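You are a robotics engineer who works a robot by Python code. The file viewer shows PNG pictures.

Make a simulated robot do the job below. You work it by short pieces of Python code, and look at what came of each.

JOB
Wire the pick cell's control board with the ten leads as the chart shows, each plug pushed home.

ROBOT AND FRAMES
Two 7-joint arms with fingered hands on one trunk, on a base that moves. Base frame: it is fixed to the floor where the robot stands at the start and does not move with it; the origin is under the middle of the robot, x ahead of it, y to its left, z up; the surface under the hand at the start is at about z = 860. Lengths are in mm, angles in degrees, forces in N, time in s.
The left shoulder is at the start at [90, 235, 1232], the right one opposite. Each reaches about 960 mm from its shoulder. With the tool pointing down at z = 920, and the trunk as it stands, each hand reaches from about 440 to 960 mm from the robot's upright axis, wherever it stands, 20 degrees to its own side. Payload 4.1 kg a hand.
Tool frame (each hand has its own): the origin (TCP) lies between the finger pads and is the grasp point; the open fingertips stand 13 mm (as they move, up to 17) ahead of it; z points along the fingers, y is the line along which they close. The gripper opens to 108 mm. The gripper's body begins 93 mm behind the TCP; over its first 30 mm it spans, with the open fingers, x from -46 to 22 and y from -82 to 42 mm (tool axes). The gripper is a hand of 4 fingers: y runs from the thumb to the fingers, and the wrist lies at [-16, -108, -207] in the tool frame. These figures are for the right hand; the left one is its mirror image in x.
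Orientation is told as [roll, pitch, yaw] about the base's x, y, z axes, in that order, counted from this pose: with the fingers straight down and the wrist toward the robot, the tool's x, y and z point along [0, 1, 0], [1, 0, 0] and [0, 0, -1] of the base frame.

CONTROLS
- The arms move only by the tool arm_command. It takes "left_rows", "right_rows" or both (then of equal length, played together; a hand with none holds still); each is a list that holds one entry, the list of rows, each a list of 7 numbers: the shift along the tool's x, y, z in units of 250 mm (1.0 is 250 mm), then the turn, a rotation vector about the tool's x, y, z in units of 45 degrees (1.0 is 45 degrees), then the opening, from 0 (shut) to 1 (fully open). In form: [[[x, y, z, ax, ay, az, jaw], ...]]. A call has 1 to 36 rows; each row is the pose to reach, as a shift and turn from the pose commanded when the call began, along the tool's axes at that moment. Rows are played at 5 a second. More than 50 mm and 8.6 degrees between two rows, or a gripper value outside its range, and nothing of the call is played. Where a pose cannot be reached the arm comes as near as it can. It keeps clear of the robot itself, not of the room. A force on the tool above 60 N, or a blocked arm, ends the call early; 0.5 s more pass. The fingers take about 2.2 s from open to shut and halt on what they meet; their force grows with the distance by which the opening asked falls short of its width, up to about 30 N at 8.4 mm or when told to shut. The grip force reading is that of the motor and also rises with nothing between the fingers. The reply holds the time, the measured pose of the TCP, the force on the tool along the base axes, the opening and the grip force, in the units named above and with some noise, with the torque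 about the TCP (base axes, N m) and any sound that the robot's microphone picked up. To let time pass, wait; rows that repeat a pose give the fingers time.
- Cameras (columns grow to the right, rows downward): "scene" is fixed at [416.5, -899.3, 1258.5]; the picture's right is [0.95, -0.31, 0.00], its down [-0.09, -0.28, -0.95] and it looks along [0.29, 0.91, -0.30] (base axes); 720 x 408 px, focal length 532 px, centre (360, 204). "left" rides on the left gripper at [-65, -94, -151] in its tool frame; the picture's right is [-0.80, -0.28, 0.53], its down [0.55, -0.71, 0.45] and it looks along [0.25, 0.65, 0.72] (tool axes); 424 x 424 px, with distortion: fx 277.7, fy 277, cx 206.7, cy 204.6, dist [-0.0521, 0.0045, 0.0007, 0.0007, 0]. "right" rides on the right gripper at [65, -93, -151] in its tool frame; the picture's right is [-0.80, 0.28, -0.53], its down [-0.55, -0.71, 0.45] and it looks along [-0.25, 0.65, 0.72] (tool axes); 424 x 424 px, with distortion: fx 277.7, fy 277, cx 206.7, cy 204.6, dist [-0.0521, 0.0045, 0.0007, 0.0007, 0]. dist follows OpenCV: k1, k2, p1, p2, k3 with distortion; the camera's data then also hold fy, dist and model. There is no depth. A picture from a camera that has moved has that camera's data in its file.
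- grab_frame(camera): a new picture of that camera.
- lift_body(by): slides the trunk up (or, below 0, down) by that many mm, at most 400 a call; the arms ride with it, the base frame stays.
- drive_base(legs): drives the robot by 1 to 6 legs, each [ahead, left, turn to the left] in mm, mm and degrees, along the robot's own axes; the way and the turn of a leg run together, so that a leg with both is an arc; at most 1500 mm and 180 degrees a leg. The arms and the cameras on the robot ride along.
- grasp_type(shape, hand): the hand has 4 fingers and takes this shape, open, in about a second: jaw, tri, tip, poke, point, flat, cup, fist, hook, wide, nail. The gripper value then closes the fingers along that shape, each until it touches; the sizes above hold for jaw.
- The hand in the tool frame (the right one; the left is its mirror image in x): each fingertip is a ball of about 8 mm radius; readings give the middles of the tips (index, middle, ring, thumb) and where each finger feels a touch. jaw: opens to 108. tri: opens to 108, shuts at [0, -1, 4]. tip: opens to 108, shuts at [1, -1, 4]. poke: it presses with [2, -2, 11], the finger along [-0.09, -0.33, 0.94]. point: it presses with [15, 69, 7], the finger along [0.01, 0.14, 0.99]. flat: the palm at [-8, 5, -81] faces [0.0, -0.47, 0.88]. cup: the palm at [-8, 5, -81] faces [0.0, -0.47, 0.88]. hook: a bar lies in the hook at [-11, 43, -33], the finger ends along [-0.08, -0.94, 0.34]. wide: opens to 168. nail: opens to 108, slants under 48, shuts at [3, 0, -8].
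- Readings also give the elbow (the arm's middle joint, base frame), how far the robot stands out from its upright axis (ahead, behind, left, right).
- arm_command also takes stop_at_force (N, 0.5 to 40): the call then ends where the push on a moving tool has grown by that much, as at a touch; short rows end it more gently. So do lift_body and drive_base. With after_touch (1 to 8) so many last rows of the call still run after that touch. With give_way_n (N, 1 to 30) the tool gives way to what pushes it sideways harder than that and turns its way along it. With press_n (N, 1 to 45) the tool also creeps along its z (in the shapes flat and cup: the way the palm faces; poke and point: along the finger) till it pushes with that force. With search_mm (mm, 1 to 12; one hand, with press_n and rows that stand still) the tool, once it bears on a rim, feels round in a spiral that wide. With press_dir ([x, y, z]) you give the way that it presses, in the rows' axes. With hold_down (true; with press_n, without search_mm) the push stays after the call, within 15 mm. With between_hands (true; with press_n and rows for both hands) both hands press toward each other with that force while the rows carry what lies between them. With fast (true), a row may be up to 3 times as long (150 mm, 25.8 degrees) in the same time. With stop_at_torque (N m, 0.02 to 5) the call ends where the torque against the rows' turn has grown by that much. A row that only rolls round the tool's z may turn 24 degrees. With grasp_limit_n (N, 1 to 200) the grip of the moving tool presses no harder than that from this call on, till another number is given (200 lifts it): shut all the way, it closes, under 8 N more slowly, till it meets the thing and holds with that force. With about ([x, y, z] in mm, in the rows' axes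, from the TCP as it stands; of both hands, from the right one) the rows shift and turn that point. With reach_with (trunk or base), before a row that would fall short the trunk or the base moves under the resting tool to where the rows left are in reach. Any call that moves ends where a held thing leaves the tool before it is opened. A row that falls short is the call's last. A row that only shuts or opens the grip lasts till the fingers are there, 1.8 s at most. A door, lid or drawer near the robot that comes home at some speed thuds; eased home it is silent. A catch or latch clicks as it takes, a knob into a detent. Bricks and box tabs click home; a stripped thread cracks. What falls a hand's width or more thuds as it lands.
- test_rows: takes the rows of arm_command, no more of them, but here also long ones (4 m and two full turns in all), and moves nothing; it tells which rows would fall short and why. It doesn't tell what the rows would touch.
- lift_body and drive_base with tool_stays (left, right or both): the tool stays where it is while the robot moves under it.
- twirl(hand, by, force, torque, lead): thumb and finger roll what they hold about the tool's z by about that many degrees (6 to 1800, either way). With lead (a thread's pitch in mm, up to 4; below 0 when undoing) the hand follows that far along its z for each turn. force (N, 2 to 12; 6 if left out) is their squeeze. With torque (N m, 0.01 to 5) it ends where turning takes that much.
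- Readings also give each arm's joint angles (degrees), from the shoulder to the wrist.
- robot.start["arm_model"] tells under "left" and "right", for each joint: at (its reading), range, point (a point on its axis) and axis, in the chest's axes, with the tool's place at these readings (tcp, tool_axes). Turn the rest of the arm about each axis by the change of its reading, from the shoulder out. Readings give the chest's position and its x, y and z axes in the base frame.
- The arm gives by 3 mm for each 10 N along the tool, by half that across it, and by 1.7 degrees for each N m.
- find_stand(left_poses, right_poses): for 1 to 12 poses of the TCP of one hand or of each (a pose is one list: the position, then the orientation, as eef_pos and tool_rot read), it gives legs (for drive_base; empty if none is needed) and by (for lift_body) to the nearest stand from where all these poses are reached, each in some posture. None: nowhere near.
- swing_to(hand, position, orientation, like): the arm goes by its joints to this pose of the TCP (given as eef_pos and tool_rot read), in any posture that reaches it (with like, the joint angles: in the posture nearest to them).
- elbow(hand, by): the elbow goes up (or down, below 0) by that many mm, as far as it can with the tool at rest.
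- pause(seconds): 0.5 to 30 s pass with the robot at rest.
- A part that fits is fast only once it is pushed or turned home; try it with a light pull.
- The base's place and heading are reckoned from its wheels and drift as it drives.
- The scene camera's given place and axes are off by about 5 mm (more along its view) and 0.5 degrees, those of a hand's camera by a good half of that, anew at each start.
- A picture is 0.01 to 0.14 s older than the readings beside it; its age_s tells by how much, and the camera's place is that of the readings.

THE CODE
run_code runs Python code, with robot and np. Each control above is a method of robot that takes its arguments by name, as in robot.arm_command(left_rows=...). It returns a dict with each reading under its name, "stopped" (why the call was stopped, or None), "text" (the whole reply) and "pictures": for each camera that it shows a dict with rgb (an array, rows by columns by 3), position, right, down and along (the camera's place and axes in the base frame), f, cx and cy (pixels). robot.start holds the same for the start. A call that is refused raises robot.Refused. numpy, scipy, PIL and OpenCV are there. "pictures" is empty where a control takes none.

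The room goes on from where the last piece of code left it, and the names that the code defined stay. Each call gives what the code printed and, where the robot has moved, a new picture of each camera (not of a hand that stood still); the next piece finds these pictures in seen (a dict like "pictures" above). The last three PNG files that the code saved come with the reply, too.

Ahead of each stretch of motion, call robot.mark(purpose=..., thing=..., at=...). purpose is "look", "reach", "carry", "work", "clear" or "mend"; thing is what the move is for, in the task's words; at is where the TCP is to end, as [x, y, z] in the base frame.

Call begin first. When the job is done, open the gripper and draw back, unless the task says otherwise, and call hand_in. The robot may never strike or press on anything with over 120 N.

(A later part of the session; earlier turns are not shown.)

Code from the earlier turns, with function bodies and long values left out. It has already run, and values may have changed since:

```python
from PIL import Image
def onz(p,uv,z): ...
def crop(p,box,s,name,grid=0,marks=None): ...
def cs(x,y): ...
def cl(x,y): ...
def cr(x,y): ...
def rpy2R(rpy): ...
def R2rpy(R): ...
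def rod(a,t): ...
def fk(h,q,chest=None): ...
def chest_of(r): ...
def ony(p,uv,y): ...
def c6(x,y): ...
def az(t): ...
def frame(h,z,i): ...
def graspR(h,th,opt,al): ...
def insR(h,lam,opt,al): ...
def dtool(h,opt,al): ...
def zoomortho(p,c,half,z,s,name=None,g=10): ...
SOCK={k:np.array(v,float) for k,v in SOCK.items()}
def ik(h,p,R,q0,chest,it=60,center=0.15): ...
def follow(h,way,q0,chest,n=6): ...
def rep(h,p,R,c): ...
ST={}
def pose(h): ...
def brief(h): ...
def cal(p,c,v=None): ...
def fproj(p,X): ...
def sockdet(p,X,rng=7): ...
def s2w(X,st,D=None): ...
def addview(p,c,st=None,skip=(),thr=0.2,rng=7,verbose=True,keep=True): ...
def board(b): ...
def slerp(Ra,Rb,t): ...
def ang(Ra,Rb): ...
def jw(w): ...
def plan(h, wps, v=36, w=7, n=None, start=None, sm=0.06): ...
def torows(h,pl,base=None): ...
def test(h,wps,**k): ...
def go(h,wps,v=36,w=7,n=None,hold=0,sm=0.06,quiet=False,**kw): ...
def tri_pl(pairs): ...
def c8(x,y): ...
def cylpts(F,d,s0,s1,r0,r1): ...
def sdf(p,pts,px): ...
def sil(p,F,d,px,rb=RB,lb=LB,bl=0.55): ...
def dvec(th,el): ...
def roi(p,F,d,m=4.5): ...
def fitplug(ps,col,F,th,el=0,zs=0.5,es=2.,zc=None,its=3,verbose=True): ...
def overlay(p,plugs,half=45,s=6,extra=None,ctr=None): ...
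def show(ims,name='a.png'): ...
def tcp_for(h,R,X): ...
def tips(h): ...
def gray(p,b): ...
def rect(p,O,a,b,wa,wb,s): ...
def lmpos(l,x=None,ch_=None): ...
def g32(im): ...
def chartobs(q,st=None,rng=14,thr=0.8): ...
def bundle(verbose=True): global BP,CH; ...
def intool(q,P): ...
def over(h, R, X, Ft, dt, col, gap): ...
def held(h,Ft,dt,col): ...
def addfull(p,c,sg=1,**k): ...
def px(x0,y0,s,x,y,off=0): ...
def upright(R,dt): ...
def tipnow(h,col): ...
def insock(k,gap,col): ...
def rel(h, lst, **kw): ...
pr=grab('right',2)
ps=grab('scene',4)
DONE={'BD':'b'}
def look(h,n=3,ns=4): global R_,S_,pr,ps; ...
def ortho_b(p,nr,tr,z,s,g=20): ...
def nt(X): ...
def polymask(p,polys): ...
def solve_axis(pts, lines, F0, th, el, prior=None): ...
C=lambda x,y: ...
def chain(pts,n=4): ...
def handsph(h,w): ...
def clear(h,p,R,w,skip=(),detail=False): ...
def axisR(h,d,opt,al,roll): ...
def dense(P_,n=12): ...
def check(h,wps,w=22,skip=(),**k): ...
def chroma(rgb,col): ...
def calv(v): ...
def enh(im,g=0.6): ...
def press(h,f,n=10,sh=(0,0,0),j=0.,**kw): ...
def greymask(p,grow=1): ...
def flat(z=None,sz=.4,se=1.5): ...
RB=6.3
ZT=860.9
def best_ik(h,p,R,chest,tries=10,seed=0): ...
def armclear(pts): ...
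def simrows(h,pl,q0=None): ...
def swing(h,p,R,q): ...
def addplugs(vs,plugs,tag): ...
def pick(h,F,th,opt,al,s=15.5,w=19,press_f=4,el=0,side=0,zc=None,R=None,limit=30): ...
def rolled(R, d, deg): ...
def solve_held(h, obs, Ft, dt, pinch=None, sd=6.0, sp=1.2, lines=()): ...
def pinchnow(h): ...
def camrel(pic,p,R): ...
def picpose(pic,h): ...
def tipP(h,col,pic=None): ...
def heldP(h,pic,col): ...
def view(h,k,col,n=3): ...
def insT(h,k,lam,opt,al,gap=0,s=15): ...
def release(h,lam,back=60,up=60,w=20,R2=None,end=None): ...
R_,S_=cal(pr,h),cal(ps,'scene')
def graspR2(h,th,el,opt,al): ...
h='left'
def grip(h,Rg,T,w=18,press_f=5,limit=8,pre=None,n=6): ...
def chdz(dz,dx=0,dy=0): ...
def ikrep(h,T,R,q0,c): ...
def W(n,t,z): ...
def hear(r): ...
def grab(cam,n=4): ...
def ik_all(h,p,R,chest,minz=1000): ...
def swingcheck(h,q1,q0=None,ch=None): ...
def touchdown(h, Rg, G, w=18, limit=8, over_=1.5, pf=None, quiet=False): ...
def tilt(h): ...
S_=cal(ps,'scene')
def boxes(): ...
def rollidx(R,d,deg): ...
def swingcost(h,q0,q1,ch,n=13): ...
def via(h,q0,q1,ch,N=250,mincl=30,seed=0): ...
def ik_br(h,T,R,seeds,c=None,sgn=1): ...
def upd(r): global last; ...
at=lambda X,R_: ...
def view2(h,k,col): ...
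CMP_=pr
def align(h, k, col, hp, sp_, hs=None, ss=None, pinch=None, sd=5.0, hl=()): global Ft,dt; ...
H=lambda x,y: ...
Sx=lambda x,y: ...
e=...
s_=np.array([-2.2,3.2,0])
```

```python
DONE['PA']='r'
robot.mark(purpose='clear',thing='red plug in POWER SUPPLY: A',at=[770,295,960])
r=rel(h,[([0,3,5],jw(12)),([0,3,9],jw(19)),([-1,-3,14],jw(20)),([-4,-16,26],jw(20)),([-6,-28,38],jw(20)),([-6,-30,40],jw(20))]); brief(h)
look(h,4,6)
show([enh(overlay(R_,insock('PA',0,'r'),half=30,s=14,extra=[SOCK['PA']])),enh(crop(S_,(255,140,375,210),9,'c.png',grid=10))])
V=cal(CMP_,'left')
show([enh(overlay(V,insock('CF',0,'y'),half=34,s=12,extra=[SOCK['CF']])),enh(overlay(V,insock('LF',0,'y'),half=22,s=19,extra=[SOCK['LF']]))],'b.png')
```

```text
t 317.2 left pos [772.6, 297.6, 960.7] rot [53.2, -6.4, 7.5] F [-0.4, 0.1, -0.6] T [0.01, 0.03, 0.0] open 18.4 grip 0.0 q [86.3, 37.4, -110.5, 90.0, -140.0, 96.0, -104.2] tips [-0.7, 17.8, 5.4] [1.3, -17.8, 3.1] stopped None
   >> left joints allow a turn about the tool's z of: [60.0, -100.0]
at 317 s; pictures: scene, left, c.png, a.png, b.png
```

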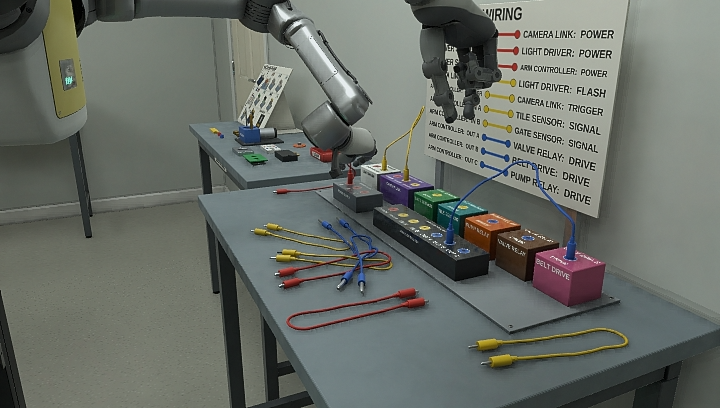

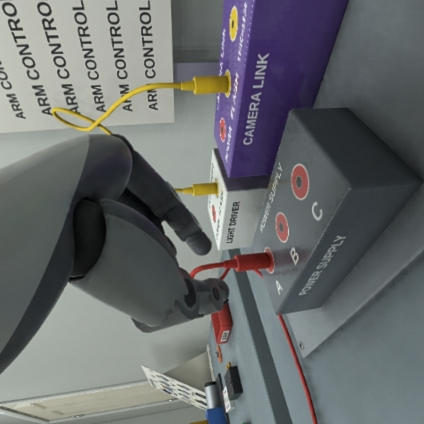

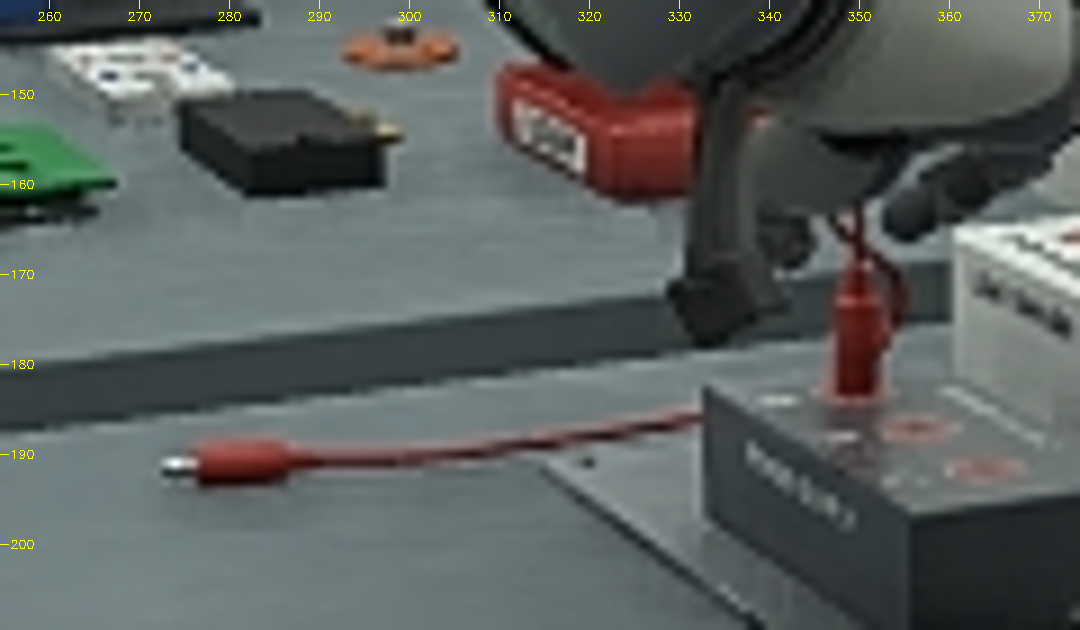

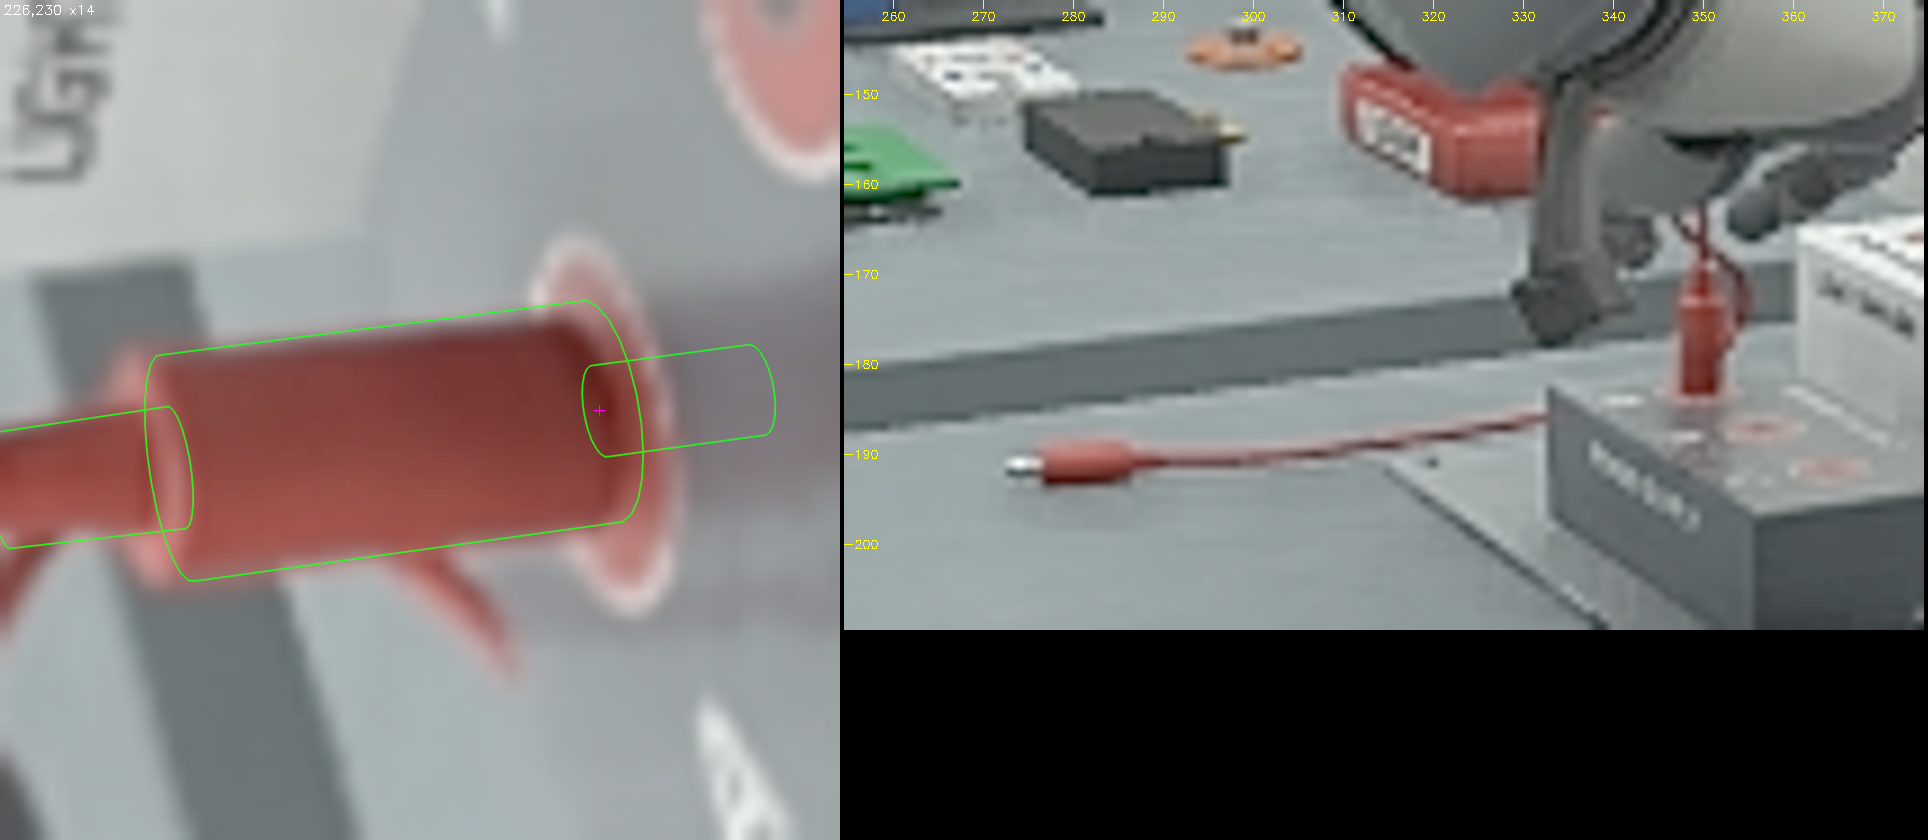

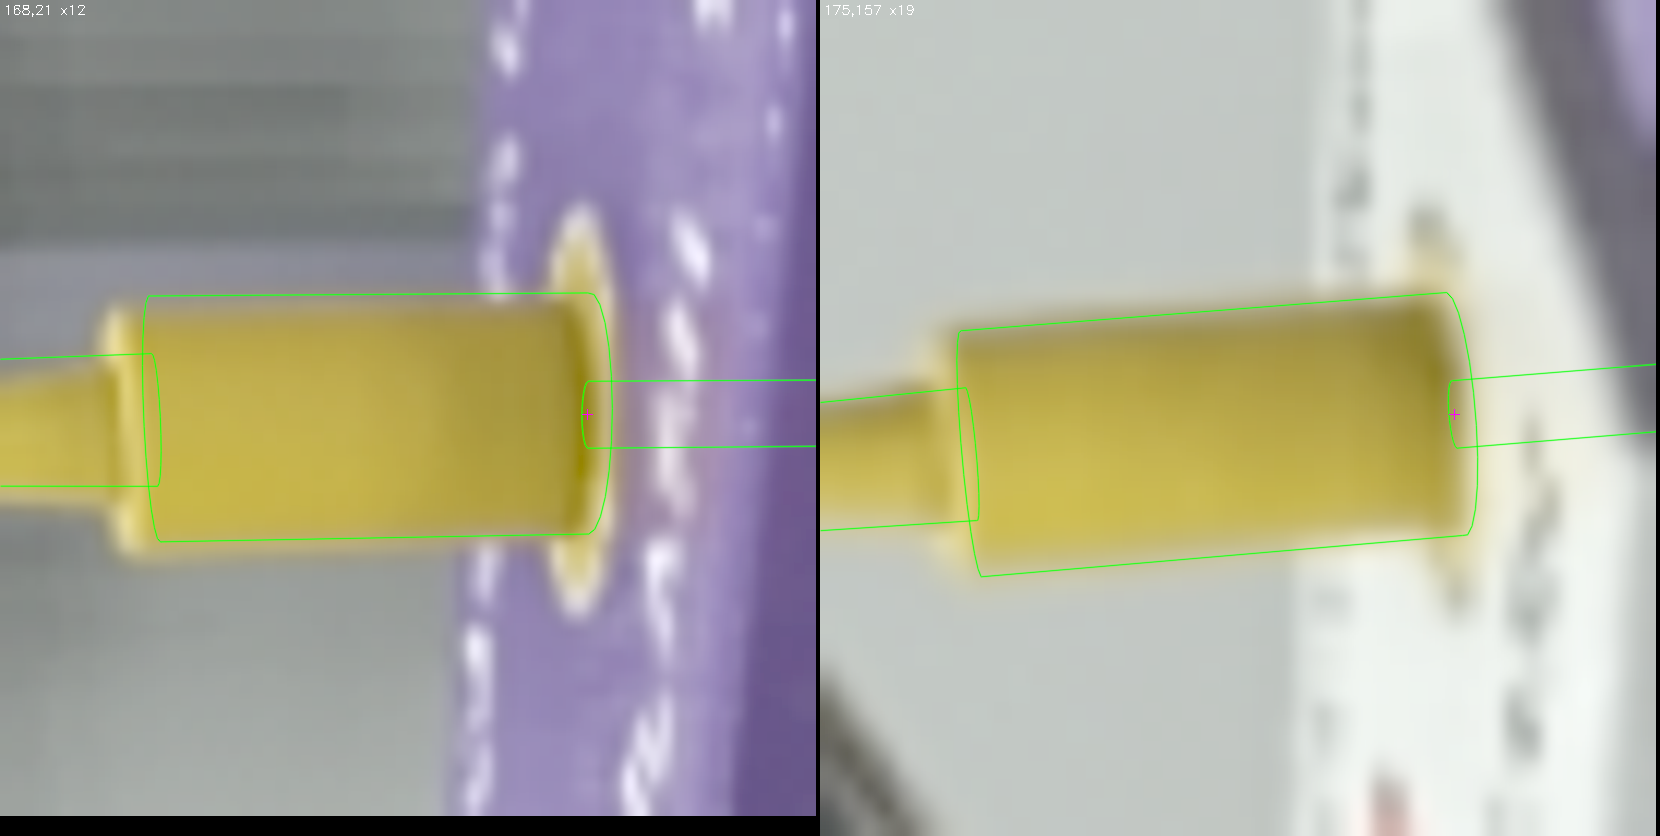

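```python
import inspect
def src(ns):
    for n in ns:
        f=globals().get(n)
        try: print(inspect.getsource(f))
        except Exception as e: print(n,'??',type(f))
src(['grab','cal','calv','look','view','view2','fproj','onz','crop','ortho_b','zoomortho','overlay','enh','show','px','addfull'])
```

```text
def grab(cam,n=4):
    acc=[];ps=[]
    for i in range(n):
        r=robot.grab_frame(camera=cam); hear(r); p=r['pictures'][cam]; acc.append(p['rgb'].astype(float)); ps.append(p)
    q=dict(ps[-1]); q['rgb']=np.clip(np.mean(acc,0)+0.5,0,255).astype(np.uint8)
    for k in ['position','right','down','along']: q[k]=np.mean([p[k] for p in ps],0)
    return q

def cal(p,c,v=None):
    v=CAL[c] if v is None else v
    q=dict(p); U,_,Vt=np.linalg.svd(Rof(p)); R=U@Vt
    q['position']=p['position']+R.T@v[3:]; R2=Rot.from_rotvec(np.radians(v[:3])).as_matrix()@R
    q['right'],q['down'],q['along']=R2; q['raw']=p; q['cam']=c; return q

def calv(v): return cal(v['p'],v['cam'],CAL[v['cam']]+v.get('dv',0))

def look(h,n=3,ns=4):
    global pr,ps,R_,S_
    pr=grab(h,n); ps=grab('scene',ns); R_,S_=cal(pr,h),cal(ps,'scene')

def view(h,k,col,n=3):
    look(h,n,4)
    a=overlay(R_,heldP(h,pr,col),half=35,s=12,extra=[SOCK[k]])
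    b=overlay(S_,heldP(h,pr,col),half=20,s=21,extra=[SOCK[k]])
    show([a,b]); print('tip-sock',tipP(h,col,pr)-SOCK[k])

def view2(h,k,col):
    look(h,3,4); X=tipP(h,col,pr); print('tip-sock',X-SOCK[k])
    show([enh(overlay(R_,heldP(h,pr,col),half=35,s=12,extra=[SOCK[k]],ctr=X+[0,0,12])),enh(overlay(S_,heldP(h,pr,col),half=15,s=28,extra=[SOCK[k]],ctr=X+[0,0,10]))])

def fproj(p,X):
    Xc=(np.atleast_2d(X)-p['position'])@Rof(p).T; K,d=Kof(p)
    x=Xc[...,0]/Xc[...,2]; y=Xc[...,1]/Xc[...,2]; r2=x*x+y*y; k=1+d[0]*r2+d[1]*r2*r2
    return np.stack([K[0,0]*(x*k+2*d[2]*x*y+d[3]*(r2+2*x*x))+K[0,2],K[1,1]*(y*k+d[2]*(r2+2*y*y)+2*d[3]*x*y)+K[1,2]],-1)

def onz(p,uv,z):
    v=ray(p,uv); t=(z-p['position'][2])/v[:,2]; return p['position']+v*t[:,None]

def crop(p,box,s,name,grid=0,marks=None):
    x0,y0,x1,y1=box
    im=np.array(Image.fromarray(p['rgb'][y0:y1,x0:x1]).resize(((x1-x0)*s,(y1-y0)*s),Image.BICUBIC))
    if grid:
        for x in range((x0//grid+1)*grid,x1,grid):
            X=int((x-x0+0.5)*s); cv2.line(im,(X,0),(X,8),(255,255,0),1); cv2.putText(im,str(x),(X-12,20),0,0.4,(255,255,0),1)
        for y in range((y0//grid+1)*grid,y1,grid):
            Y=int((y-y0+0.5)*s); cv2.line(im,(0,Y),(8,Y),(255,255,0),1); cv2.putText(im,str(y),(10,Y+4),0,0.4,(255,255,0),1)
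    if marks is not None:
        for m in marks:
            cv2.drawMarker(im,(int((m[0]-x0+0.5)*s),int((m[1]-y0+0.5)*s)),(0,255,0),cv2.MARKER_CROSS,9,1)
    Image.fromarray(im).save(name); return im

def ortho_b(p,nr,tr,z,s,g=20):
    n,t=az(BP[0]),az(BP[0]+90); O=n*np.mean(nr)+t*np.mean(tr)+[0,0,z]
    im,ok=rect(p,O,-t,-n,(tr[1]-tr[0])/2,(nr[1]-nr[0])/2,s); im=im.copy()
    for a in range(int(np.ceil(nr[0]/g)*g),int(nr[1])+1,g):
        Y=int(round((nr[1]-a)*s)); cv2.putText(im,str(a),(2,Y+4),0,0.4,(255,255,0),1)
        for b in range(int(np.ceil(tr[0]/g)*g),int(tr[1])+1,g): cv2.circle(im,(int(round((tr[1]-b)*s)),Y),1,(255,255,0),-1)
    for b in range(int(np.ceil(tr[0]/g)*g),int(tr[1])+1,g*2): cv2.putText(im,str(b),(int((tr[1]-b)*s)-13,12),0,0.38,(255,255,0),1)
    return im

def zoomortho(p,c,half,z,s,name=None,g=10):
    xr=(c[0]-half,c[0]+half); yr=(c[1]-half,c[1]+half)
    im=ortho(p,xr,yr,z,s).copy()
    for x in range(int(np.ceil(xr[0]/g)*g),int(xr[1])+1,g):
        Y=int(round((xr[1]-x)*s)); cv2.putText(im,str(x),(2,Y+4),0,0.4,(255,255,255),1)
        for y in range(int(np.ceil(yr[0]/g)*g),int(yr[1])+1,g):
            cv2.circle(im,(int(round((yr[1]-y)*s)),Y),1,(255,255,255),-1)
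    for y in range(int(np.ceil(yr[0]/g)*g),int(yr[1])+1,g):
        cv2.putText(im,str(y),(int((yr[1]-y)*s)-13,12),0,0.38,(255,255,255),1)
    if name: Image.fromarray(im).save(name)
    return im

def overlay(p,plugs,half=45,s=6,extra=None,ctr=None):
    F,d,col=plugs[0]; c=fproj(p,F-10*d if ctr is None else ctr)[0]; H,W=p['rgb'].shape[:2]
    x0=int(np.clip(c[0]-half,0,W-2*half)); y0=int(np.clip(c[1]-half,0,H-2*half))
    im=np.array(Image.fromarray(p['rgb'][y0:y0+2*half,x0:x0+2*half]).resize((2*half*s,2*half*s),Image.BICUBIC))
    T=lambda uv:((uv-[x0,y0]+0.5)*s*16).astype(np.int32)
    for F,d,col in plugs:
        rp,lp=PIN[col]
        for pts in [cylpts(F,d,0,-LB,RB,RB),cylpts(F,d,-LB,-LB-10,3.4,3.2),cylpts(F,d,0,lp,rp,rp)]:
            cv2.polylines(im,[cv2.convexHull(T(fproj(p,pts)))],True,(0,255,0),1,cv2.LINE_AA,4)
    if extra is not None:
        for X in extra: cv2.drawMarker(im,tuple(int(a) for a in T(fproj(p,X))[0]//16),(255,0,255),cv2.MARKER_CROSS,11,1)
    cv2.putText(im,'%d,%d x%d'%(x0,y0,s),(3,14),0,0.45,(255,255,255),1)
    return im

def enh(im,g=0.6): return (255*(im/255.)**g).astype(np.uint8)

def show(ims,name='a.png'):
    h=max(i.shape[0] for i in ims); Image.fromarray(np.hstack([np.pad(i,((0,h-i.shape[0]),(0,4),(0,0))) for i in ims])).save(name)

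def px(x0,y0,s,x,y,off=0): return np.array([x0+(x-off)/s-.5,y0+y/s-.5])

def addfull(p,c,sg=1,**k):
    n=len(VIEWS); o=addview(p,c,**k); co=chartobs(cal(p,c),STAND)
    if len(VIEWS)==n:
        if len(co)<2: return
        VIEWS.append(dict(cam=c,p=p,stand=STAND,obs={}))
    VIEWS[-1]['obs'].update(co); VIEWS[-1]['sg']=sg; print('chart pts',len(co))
at 317 s; pictures: none, as the robot has not moved
```

```python
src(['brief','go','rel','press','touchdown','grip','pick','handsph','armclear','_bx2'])
print(boxes())
print({k:np.round(v,1).tolist() for k,v in SOCK.items()})
```

```text
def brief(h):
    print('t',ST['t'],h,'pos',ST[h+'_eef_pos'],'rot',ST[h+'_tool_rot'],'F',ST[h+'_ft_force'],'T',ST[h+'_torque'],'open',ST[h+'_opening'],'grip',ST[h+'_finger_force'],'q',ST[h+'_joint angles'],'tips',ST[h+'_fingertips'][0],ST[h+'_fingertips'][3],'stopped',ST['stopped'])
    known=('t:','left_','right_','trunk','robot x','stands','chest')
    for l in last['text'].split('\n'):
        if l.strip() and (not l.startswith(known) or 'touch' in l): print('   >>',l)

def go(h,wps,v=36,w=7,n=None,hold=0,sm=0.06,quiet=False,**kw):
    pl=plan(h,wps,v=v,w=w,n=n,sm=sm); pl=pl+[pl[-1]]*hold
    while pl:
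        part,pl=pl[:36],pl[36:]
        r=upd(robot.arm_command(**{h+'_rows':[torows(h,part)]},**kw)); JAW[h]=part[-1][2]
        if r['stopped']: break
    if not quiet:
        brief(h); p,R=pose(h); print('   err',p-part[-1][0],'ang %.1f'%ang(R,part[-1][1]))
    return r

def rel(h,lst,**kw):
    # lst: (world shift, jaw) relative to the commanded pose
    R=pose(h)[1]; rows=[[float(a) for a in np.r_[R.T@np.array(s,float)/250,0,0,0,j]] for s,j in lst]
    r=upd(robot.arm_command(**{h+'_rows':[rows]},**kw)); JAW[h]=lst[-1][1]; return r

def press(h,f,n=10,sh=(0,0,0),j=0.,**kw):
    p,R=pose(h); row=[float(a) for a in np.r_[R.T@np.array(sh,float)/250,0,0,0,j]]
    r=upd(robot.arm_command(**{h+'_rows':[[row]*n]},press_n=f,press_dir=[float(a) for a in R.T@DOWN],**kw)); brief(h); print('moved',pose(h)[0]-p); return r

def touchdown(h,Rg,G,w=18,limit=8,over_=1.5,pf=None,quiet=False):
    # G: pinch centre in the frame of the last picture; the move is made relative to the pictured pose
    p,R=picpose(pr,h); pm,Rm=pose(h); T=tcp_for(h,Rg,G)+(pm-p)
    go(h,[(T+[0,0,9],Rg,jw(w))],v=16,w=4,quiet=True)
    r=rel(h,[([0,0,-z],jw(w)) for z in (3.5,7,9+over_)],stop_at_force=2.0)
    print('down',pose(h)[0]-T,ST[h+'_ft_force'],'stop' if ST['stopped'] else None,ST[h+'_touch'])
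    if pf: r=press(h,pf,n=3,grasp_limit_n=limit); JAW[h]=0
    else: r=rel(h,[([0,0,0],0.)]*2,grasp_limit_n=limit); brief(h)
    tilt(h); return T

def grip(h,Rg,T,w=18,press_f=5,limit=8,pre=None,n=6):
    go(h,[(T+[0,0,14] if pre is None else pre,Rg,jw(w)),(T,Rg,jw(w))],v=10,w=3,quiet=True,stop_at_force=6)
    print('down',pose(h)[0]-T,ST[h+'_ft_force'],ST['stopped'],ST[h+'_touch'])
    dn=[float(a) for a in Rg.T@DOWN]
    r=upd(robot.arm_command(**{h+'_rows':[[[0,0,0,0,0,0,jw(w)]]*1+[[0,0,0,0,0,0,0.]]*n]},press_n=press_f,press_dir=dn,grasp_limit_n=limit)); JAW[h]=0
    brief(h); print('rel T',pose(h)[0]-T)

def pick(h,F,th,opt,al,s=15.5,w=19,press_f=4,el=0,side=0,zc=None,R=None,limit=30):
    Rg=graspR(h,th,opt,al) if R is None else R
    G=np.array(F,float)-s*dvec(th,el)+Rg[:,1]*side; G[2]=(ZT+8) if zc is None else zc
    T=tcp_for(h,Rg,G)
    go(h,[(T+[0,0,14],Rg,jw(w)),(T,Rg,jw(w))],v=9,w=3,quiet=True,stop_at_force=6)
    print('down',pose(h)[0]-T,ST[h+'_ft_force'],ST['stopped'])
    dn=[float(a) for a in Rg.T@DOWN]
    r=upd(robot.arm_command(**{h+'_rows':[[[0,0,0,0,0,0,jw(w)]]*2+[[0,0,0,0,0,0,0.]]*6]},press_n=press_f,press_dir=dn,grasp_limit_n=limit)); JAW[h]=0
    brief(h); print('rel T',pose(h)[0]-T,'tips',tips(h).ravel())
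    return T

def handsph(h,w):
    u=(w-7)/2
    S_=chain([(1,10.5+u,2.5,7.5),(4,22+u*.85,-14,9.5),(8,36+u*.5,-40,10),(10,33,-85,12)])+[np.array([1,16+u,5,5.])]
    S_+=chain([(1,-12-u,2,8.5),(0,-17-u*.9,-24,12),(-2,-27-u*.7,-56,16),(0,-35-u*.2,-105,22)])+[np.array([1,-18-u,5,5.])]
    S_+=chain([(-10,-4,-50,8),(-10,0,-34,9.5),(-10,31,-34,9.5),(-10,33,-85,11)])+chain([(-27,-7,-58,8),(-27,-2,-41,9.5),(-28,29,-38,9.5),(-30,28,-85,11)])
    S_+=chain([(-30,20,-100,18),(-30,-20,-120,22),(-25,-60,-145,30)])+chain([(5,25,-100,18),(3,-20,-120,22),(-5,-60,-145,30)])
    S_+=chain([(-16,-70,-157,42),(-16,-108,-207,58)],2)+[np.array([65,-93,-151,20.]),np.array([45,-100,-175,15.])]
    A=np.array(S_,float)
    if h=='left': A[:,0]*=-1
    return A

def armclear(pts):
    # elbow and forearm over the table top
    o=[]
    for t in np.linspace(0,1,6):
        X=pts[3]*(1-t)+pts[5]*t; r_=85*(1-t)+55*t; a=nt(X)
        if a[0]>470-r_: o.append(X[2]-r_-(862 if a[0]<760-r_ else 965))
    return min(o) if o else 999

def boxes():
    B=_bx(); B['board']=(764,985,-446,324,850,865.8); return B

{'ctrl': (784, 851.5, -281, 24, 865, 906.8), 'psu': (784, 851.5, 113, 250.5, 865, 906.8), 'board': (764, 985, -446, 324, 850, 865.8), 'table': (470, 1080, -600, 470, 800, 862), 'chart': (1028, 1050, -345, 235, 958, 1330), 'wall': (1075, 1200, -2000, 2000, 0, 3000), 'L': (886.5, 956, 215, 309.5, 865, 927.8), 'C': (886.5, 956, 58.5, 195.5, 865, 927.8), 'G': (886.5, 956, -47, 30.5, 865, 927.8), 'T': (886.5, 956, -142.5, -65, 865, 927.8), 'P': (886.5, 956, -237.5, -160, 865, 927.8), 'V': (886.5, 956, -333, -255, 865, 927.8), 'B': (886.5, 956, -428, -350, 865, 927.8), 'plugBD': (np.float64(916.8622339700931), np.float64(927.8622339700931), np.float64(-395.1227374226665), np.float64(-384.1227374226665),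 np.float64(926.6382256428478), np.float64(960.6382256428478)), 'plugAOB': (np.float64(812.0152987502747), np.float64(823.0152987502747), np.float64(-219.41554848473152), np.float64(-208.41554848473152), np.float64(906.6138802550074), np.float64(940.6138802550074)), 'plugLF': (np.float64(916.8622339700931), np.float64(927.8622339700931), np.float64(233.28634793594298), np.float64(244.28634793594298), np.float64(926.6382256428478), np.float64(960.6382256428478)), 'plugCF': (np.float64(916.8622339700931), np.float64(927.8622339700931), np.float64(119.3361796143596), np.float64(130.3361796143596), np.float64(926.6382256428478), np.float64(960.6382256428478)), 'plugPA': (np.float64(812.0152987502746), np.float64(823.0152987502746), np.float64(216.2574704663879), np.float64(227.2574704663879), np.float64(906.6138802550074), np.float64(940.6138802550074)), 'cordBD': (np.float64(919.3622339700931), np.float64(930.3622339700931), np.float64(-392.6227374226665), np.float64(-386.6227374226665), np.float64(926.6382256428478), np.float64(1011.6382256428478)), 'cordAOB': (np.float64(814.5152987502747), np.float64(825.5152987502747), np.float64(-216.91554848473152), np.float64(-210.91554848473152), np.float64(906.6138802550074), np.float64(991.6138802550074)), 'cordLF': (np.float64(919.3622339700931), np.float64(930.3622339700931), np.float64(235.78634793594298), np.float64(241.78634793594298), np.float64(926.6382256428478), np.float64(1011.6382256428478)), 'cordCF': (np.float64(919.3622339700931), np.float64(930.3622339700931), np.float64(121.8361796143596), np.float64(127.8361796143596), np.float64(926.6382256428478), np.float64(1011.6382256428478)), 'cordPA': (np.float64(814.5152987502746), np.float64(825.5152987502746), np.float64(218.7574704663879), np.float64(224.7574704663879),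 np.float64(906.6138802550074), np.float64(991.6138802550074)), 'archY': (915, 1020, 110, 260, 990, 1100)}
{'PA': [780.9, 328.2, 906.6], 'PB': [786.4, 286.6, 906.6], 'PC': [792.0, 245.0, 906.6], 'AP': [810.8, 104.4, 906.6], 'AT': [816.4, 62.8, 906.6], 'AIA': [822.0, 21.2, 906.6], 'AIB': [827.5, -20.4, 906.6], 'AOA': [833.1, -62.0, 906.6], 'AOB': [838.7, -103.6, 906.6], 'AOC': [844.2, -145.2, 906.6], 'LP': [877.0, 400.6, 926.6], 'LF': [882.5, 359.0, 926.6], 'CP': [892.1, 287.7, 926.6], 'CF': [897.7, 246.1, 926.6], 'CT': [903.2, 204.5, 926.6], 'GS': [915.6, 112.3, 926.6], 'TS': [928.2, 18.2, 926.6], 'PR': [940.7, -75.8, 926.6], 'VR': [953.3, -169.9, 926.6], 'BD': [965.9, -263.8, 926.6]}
at 317 s; pictures: none, as the robot has not moved
```

```python
h='left'
look('left',3,6)
prr=grab('right',2)
Image.fromarray(ps['rgb']).resize((1440,816),Image.BICUBIC).save('s.png')
show([np.array(Image.fromarray(pr['rgb']).resize((848,848),Image.BICUBIC)),np.array(Image.fromarray(prr['rgb']).resize((848,848),Image.BICUBIC))],'h.png')
crop(ps,(230,120,470,260),6,'c.png',grid=20)
brief('left')
```

```text
t 317.2 left pos [772.6, 297.6, 960.7] rot [53.2, -6.4, 7.5] F [-0.4, 0.1, -0.6] T [0.01, 0.03, 0.0] open 18.4 grip 0.0 q [86.3, 37.4, -110.5, 90.0, -140.0, 96.0, -104.2] tips [-0.7, 17.8, 5.4] [1.3, -17.8, 3.1] stopped None
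   >> left joints allow a turn about the tool's z of: [60.0, -100.0]
at 317 s; pictures: s.png, h.png, c.png
```

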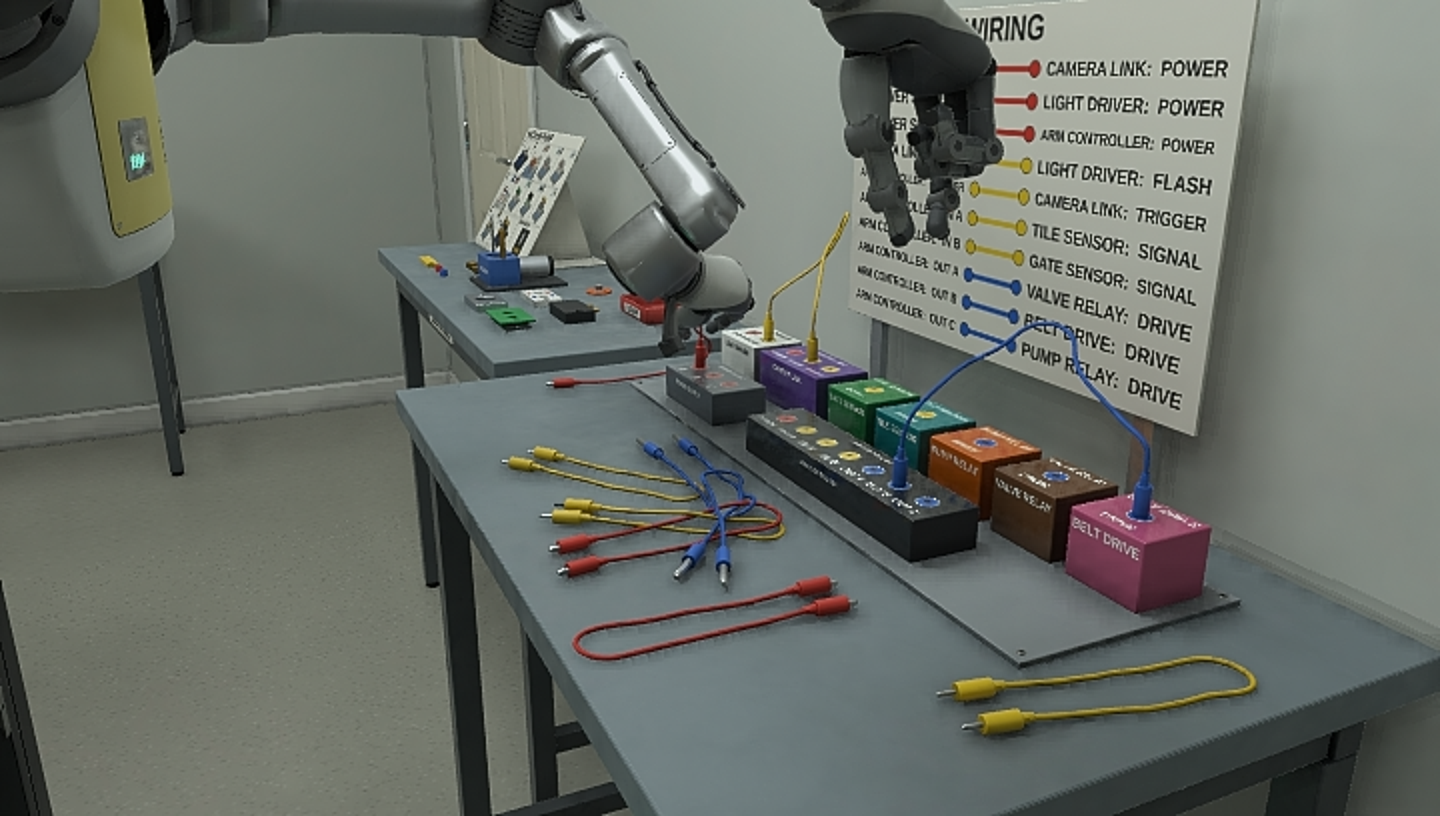

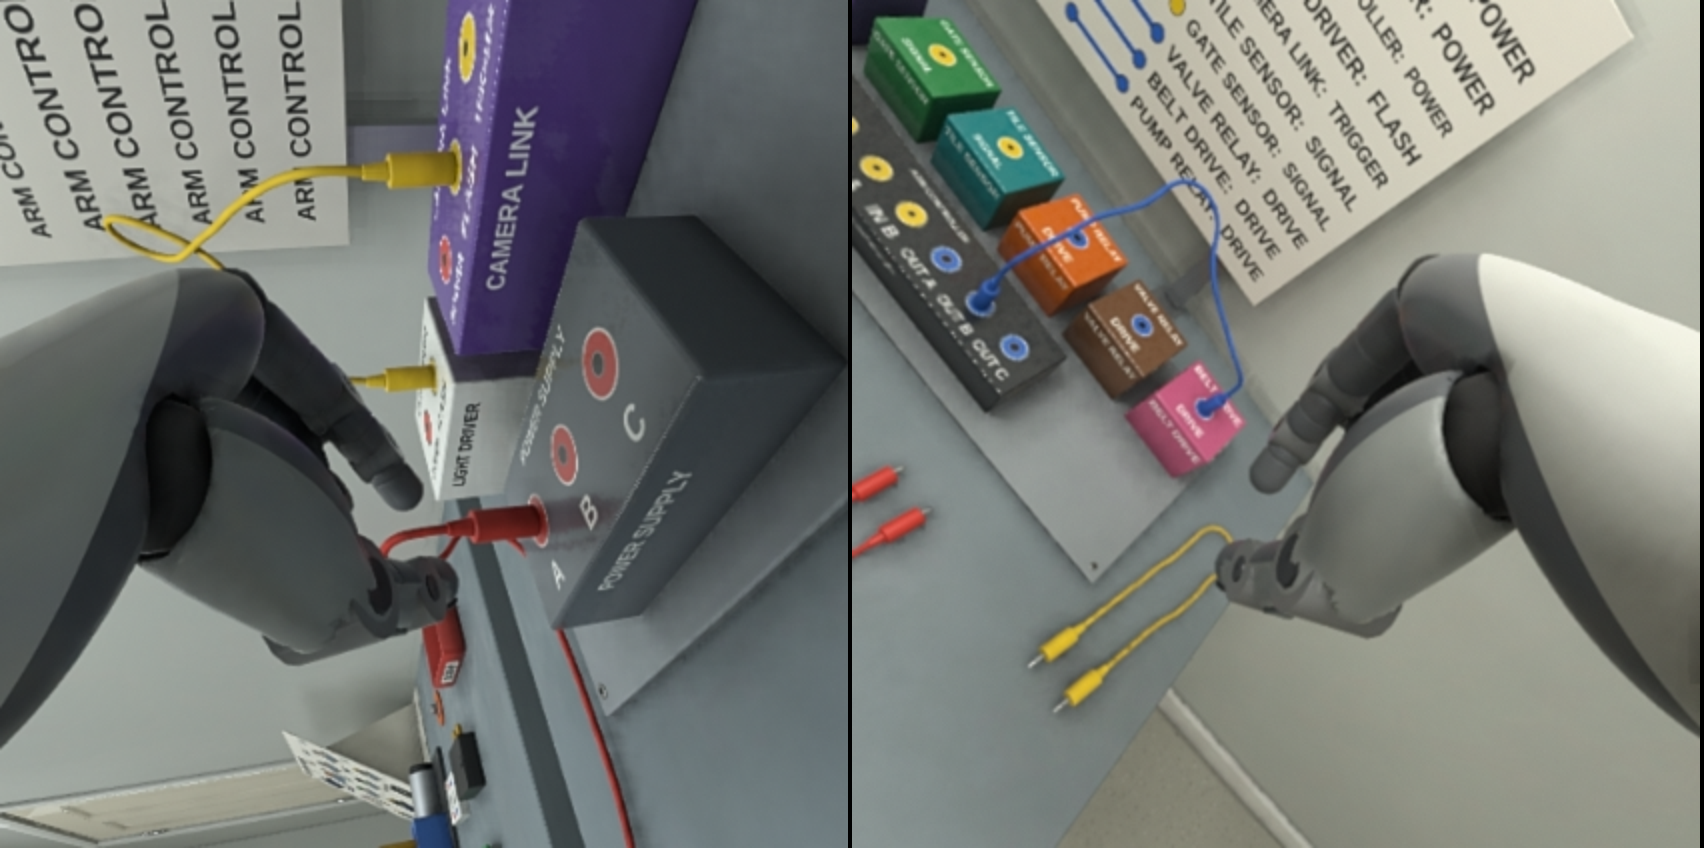

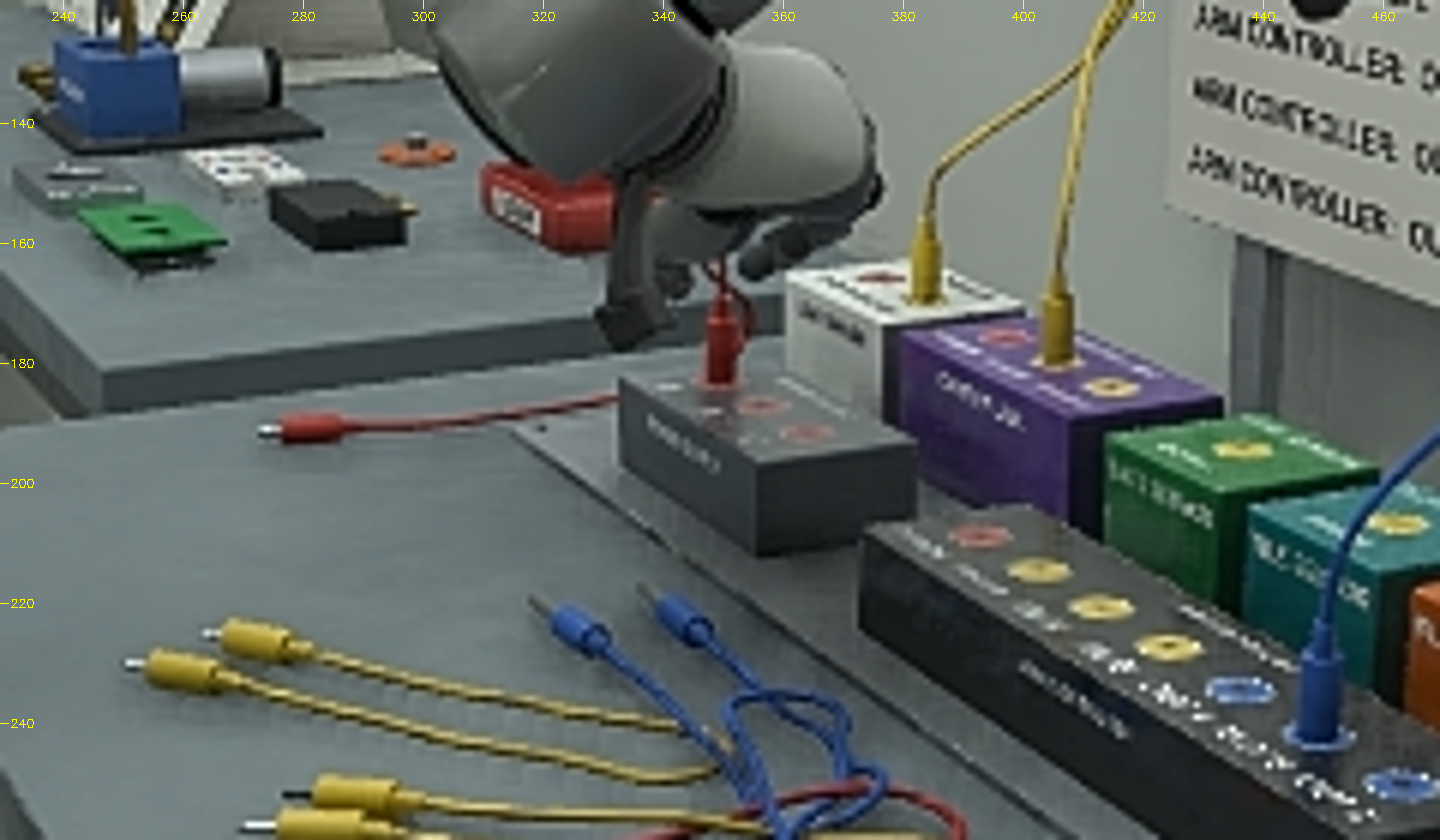

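```python
crop(ps,(268,178,340,204),20,'c.png',grid=5)
X=onz(S_,np.array([[276.0,191.0],[286.5,190.4],[272.5,191.2]]),ZT+RB); print(X,[nt(x) for x in X])
F,th,el=fitplug([S_],'r',X[0],175,zs=.2,es=.5)
print(nt(F))
for thh in (th,th-20,th-40,th+20,th+40,th+60):
    Rg=graspR(h,thh,'B',34); G=F-16*az(thh); G[2]=ZT+7.5; T=tcp_for(h,Rg,G)
    print(round(thh),clear(h,T,Rg,18,skip=('table','board'),detail=True), ik_all(h,T,Rg,chest_of(ST))[:2])
```

```text
[[614.8 447.3 867.2]
 [642.1 444.6 867.2]
 [605.7 448.2 867.2]] [array([668.7, 361.8, 867.2]), array([695.4, 355.5, 867.2]), array([659.8, 363.9, 867.2])]
plug F [616.  441.6 867.2] th 178.9 el 0.1 dr [-0.6] rms 0.18
[669.1 356.  867.2]
179 (-47.8, 'cordPA', [16.0, -108.0, -207.0]) [(9, [70, 41, -113, 67, 95, -106, 108], array([ 553.,  397., 1235.])), (9, [69, 39, -113, 40, -92, 106, -97], array([ 555.,  385., 1222.]))]
159 (-18.5, 'psu', [-65.0, -93.0, -151.0]) [(16, [74, 40, -118, 58, -100, 99, -94], array([ 562.,  386., 1253.])), (15, [73, 40, -117, 58, -101, 100, -94], array([ 561.,  388., 1252.]))]
139 (30.5, 'psu', [-4.0, 2.0, -110.0]) [(20, [77, 41, -121, 75, -112, 95, -91], array([ 566.,  387., 1275.])), (20, [77, 41, -121, 75, -112, 95, -91], array([ 566.,  386., 1276.]))]
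199 (-4.0, 'archY', [16.0, -108.0, -207.0]) [(5, [67, 34, -132, 19, -63, 110, -101], array([ 551.,  367., 1190.])), (3, [66, 39, -107, 49, 104, -112, 108], array([ 547.,  390., 1206.]))]
219 (29.1, 'L', [16.0, -108.0, -207.0]) []
239 (83.9, 'L', [16.0, -108.0, -207.0]) []
at 317 s; pictures: c.png
```

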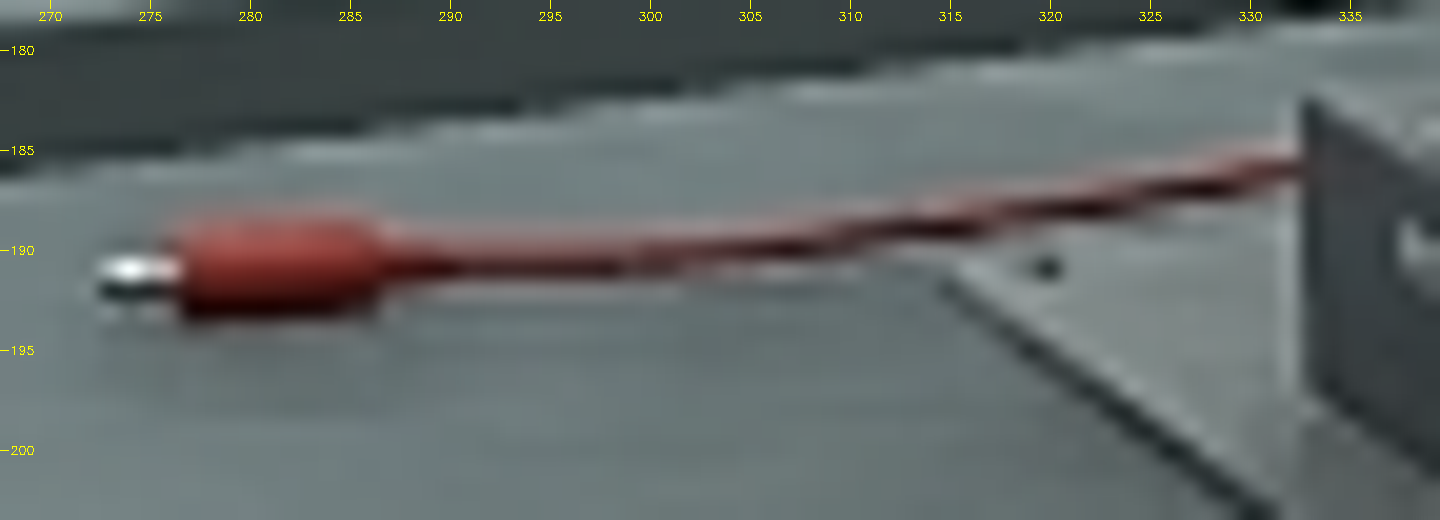

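```python
F=np.array([616,443.,ZT+RB]); th=179
q=np.array(ST['left_joint angles'])
for al in (50,55,60,70,80):
    Rg=graspR(h,th,'B',al); G=F-15*az(th); G[2]=ZT+10; T=tcp_for(h,Rg,G)
    print(al,clear(h,T,Rg,18,skip=('table','board'),detail=True), ikrep(h,T,Rg,[74,40,-118,58,-100,99,-94],chest_of(ST)))
for dx,dy,thh in [(0,0,145),(5,20,150),(5,20,145),(5,25,140),(-10,20,150),(-10,30,150)]:
    Rg=graspR(h,thh,'B',34); G=F-15*az(th)+[dx,dy,0]; G[2]=ZT+7.5; T=tcp_for(h,Rg,G)
    print(dx,dy,thh,clear(h,T,Rg,18,skip=('table','board'),detail=True),clear(h,T,Rg,18,detail=True), ikrep(h,T,Rg,[74,40,-118,58,-100,99,-94],chest_of(ST)))
for lam in (170,180,190,200,210,220):
    T,R=insT(h,'CP',lam,'B',34,0,16)
    print(lam,clear(h,T,R,14,skip=('C',),detail=True),clear(h,T,R,14,skip=('C','archY'),detail=True),ikrep(h,T,R,[83,49,-115,104,-149,89,27],chest_of(ST)))
```

```text
50 (-5.4, 'cordPA', [-45.0, -100.0, -175.0]) e 0/0 mg 19 q [72, 50, -111, 61, -94, 96, -77] elb [ 537.  440. 1272.] arm 23
55 (-1.8, 'cordPA', [-65.0, -93.0, -151.0]) e 0/0 mg 21 q [73, 53, -109, 67, -96, 94, -72] elb [ 528.  455. 1281.] arm 33
60 (2.8, 'cordPA', [-65.0, -93.0, -151.0]) e 0/0 mg 24 q [73, 55, -108, 72, -99, 91, -67] elb [ 519.  468. 1289.] arm 41
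70 (18.9, 'cordPA', [-65.0, -93.0, -151.0]) e 0/0 mg 28 q [72, 60, -105, 81, -105, 87, -56] elb [ 500.  492. 1300.] arm 54
80 (43.7, 'cordPA', [-65.0, -93.0, -151.0]) e 0/0 mg 31 q [71, 64, -103, 90, -113, 84, -45] elb [ 481.  512. 1306.] arm 164
0 0 145 (22.0, 'psu', [-65.0, -93.0, -151.0]) (-1.8, 'table', [-1.0, -18.0, 2.0]) e 0/0 mg 19 q [76, 42, -119, 70, -109, 96, -93] elb [ 562.  393. 1269.] arm -20
5 20 150 (-1.0, 'psu', [-65.0, -93.0, -151.0]) (-1.8, 'table', [-1.0, -18.0, 2.0]) e 0/0 mg 19 q [74, 43, -118, 64, -108, 96, -96] elb [ 557.  402. 1262.] arm -20
5 20 145 (14.3, 'psu', [-65.0, -93.0, -151.0]) (-1.8, 'table', [-1.0, -18.0, 2.0]) e 0/0 mg 20 q [75, 43, -119, 68, -111, 95, -96] elb [ 557.  404. 1268.] arm -20
5 25 140 (29.5, 'psu', [-65.0, -93.0, -151.0]) (-1.8, 'table', [-1.0, -18.0, 2.0]) e 0/0 mg 21 q [75, 44, -119, 72, -115, 94, -95] elb [ 555.  408. 1273.] arm -20
-10 20 150 (13.8, 'psu', [-65.0, -93.0, -151.0]) (-1.8, 'table', [-1.0, -18.0, 2.0]) e 0/0 mg 19 q [74, 44, -118, 68, -108, 96, -94] elb [ 554.  409. 1266.] arm -20
-10 30 150 (12.5, 'psu', [-65.0, -93.0, -151.0]) (-1.8, 'table', [-1.0, -18.0, 2.0]) e 0/0 mg 19 q [74, 45, -118, 67, -109, 96, -94] elb [ 551.  415. 1266.] arm -20
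170 (-6.4, 'archY', [-8.0, 37.0, -51.0]) (10.9, 'plugCF', [-1.0, -22.0, 5.0]) e 0/0 mg 31 q [83, 44, -106, 76, -133, 68, -17] elb [ 570.  387. 1326.] arm 87
180 (-0.9, 'archY', [-8.0, 38.0, -40.0]) (10.3, 'plugCF', [-0.0, -19.0, -18.0]) e 0/0 mg 38 q [84, 40, -108, 71, -126, 73, -13] elb [ 581.  359. 1323.] arm 87
190 (4.2, 'archY', [-8.0, 38.0, -40.0]) (7.1, 'plugCF', [-0.0, -20.0, -24.0]) e 0/0 mg 37 q [85, 35, -109, 64, -120, 78, -10] elb [ 589.  333. 1315.] arm 87
200 (2.6, 'archY', [2.0, -27.0, -48.0]) (3.5, 'plugCF', [-0.0, -20.0, -24.0]) e 0/0 mg 33 q [84, 31, -109, 55, -114, 82, -8] elb [ 594.  307. 1304.] arm 87
210 (-2.9, 'archY', [2.0, -27.0, -48.0]) (-0.9, 'cordCF', [1.0, -25.0, -40.0]) e 0/0 mg 28 q [83, 26, -108, 45, -109, 87, -7] elb [ 597.  279. 1288.] arm 87
220 (-9.2, 'archY', [2.0, -29.0, -56.0]) (-6.8, 'cordCF', [1.0, -25.0, -40.0]) e 0/0 mg 23 q [81, 21, -106, 31, -106, 92, -8] elb [ 597.  246. 1265.] arm 87
at 317 s; pictures: none, as the robot has not moved
```

```python
Rg=graspR(h,th,'B',75); G=F-13*az(th); G[2]=ZT+10; T=tcp_for(h,Rg,G)
p,R=pose(h)
wps=[(p+[-60,-5,25],slerp(R,Rg,0.2),jw(20)),(np.array([650,380,965.]),slerp(R,Rg,0.7),jw(21)),(T+[0,0,38],Rg,jw(21))]
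check(h,wps); simrows(h,plan(h,wps))
```

```text
min clear (16.7, 'cordPA', [-1.0, 17.0, 2.0])
15 rows: every row is in reach
left fingertips at the last pose, as now bent (base frame): [[628.0, 463.0, 906.0], [633.0, 440.0, 963.0], [618.0, 437.0, 976.0], [627.0, 426.0, 908.0]]
sim: q [66, 67, -90, 91, -113, 95, -54] worst 0 minmarg 7 arm 171 maxstep 5 elbow [ 464.  527. 1298.]
at 317 s; pictures: scene
```

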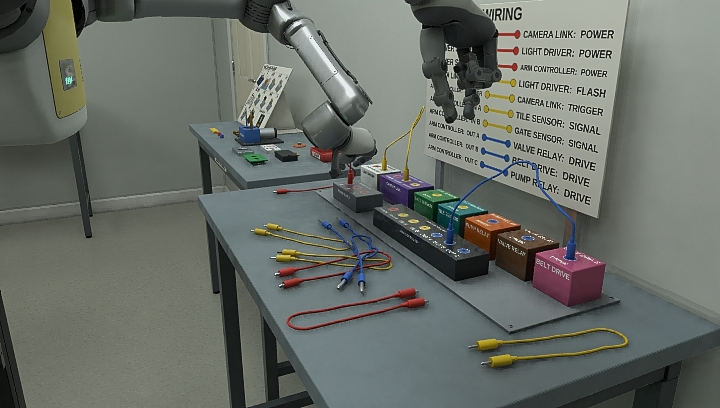

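```python
robot.mark(purpose='reach',thing='red lead, second plug',at=[float(x) for x in T])
go(h,wps)
look(h,3,4)
F1,th1,el1=fitplug([R_,S_],'r',F,179,zs=.3,es=1.)
show([enh(overlay(R_,[(F1,dvec(th1,el1),'r')],half=45,s=9)),np.array(Image.fromarray(pr['rgb']).resize((810,810),Image.BICUBIC))])
```

```text
t 321.1 left pos [628.0, 444.8, 910.6] rot [15.1, -0.2, 89.2] F [0.5, 0.4, -0.1] T [-0.02, 0.0, -0.01] open 18.4 grip 0.0 q [76.3, 66.1, -105.5, 91.2, -106.6, 87.7, -50.4] tips [-0.7, 17.8, 5.4] [1.3, -17.8, 3.1] stopped None
   >> left joints allow a turn about the tool's z of: [90.0, -250.0]
   err [-1.4  1.6 -1.5] ang 0.3
plug F [613.8 442.4 867.3] th 177.2 el 0.2 dr [-0.1 -0.5] rms 0.08
at 321 s; pictures: scene, left, a.png
```

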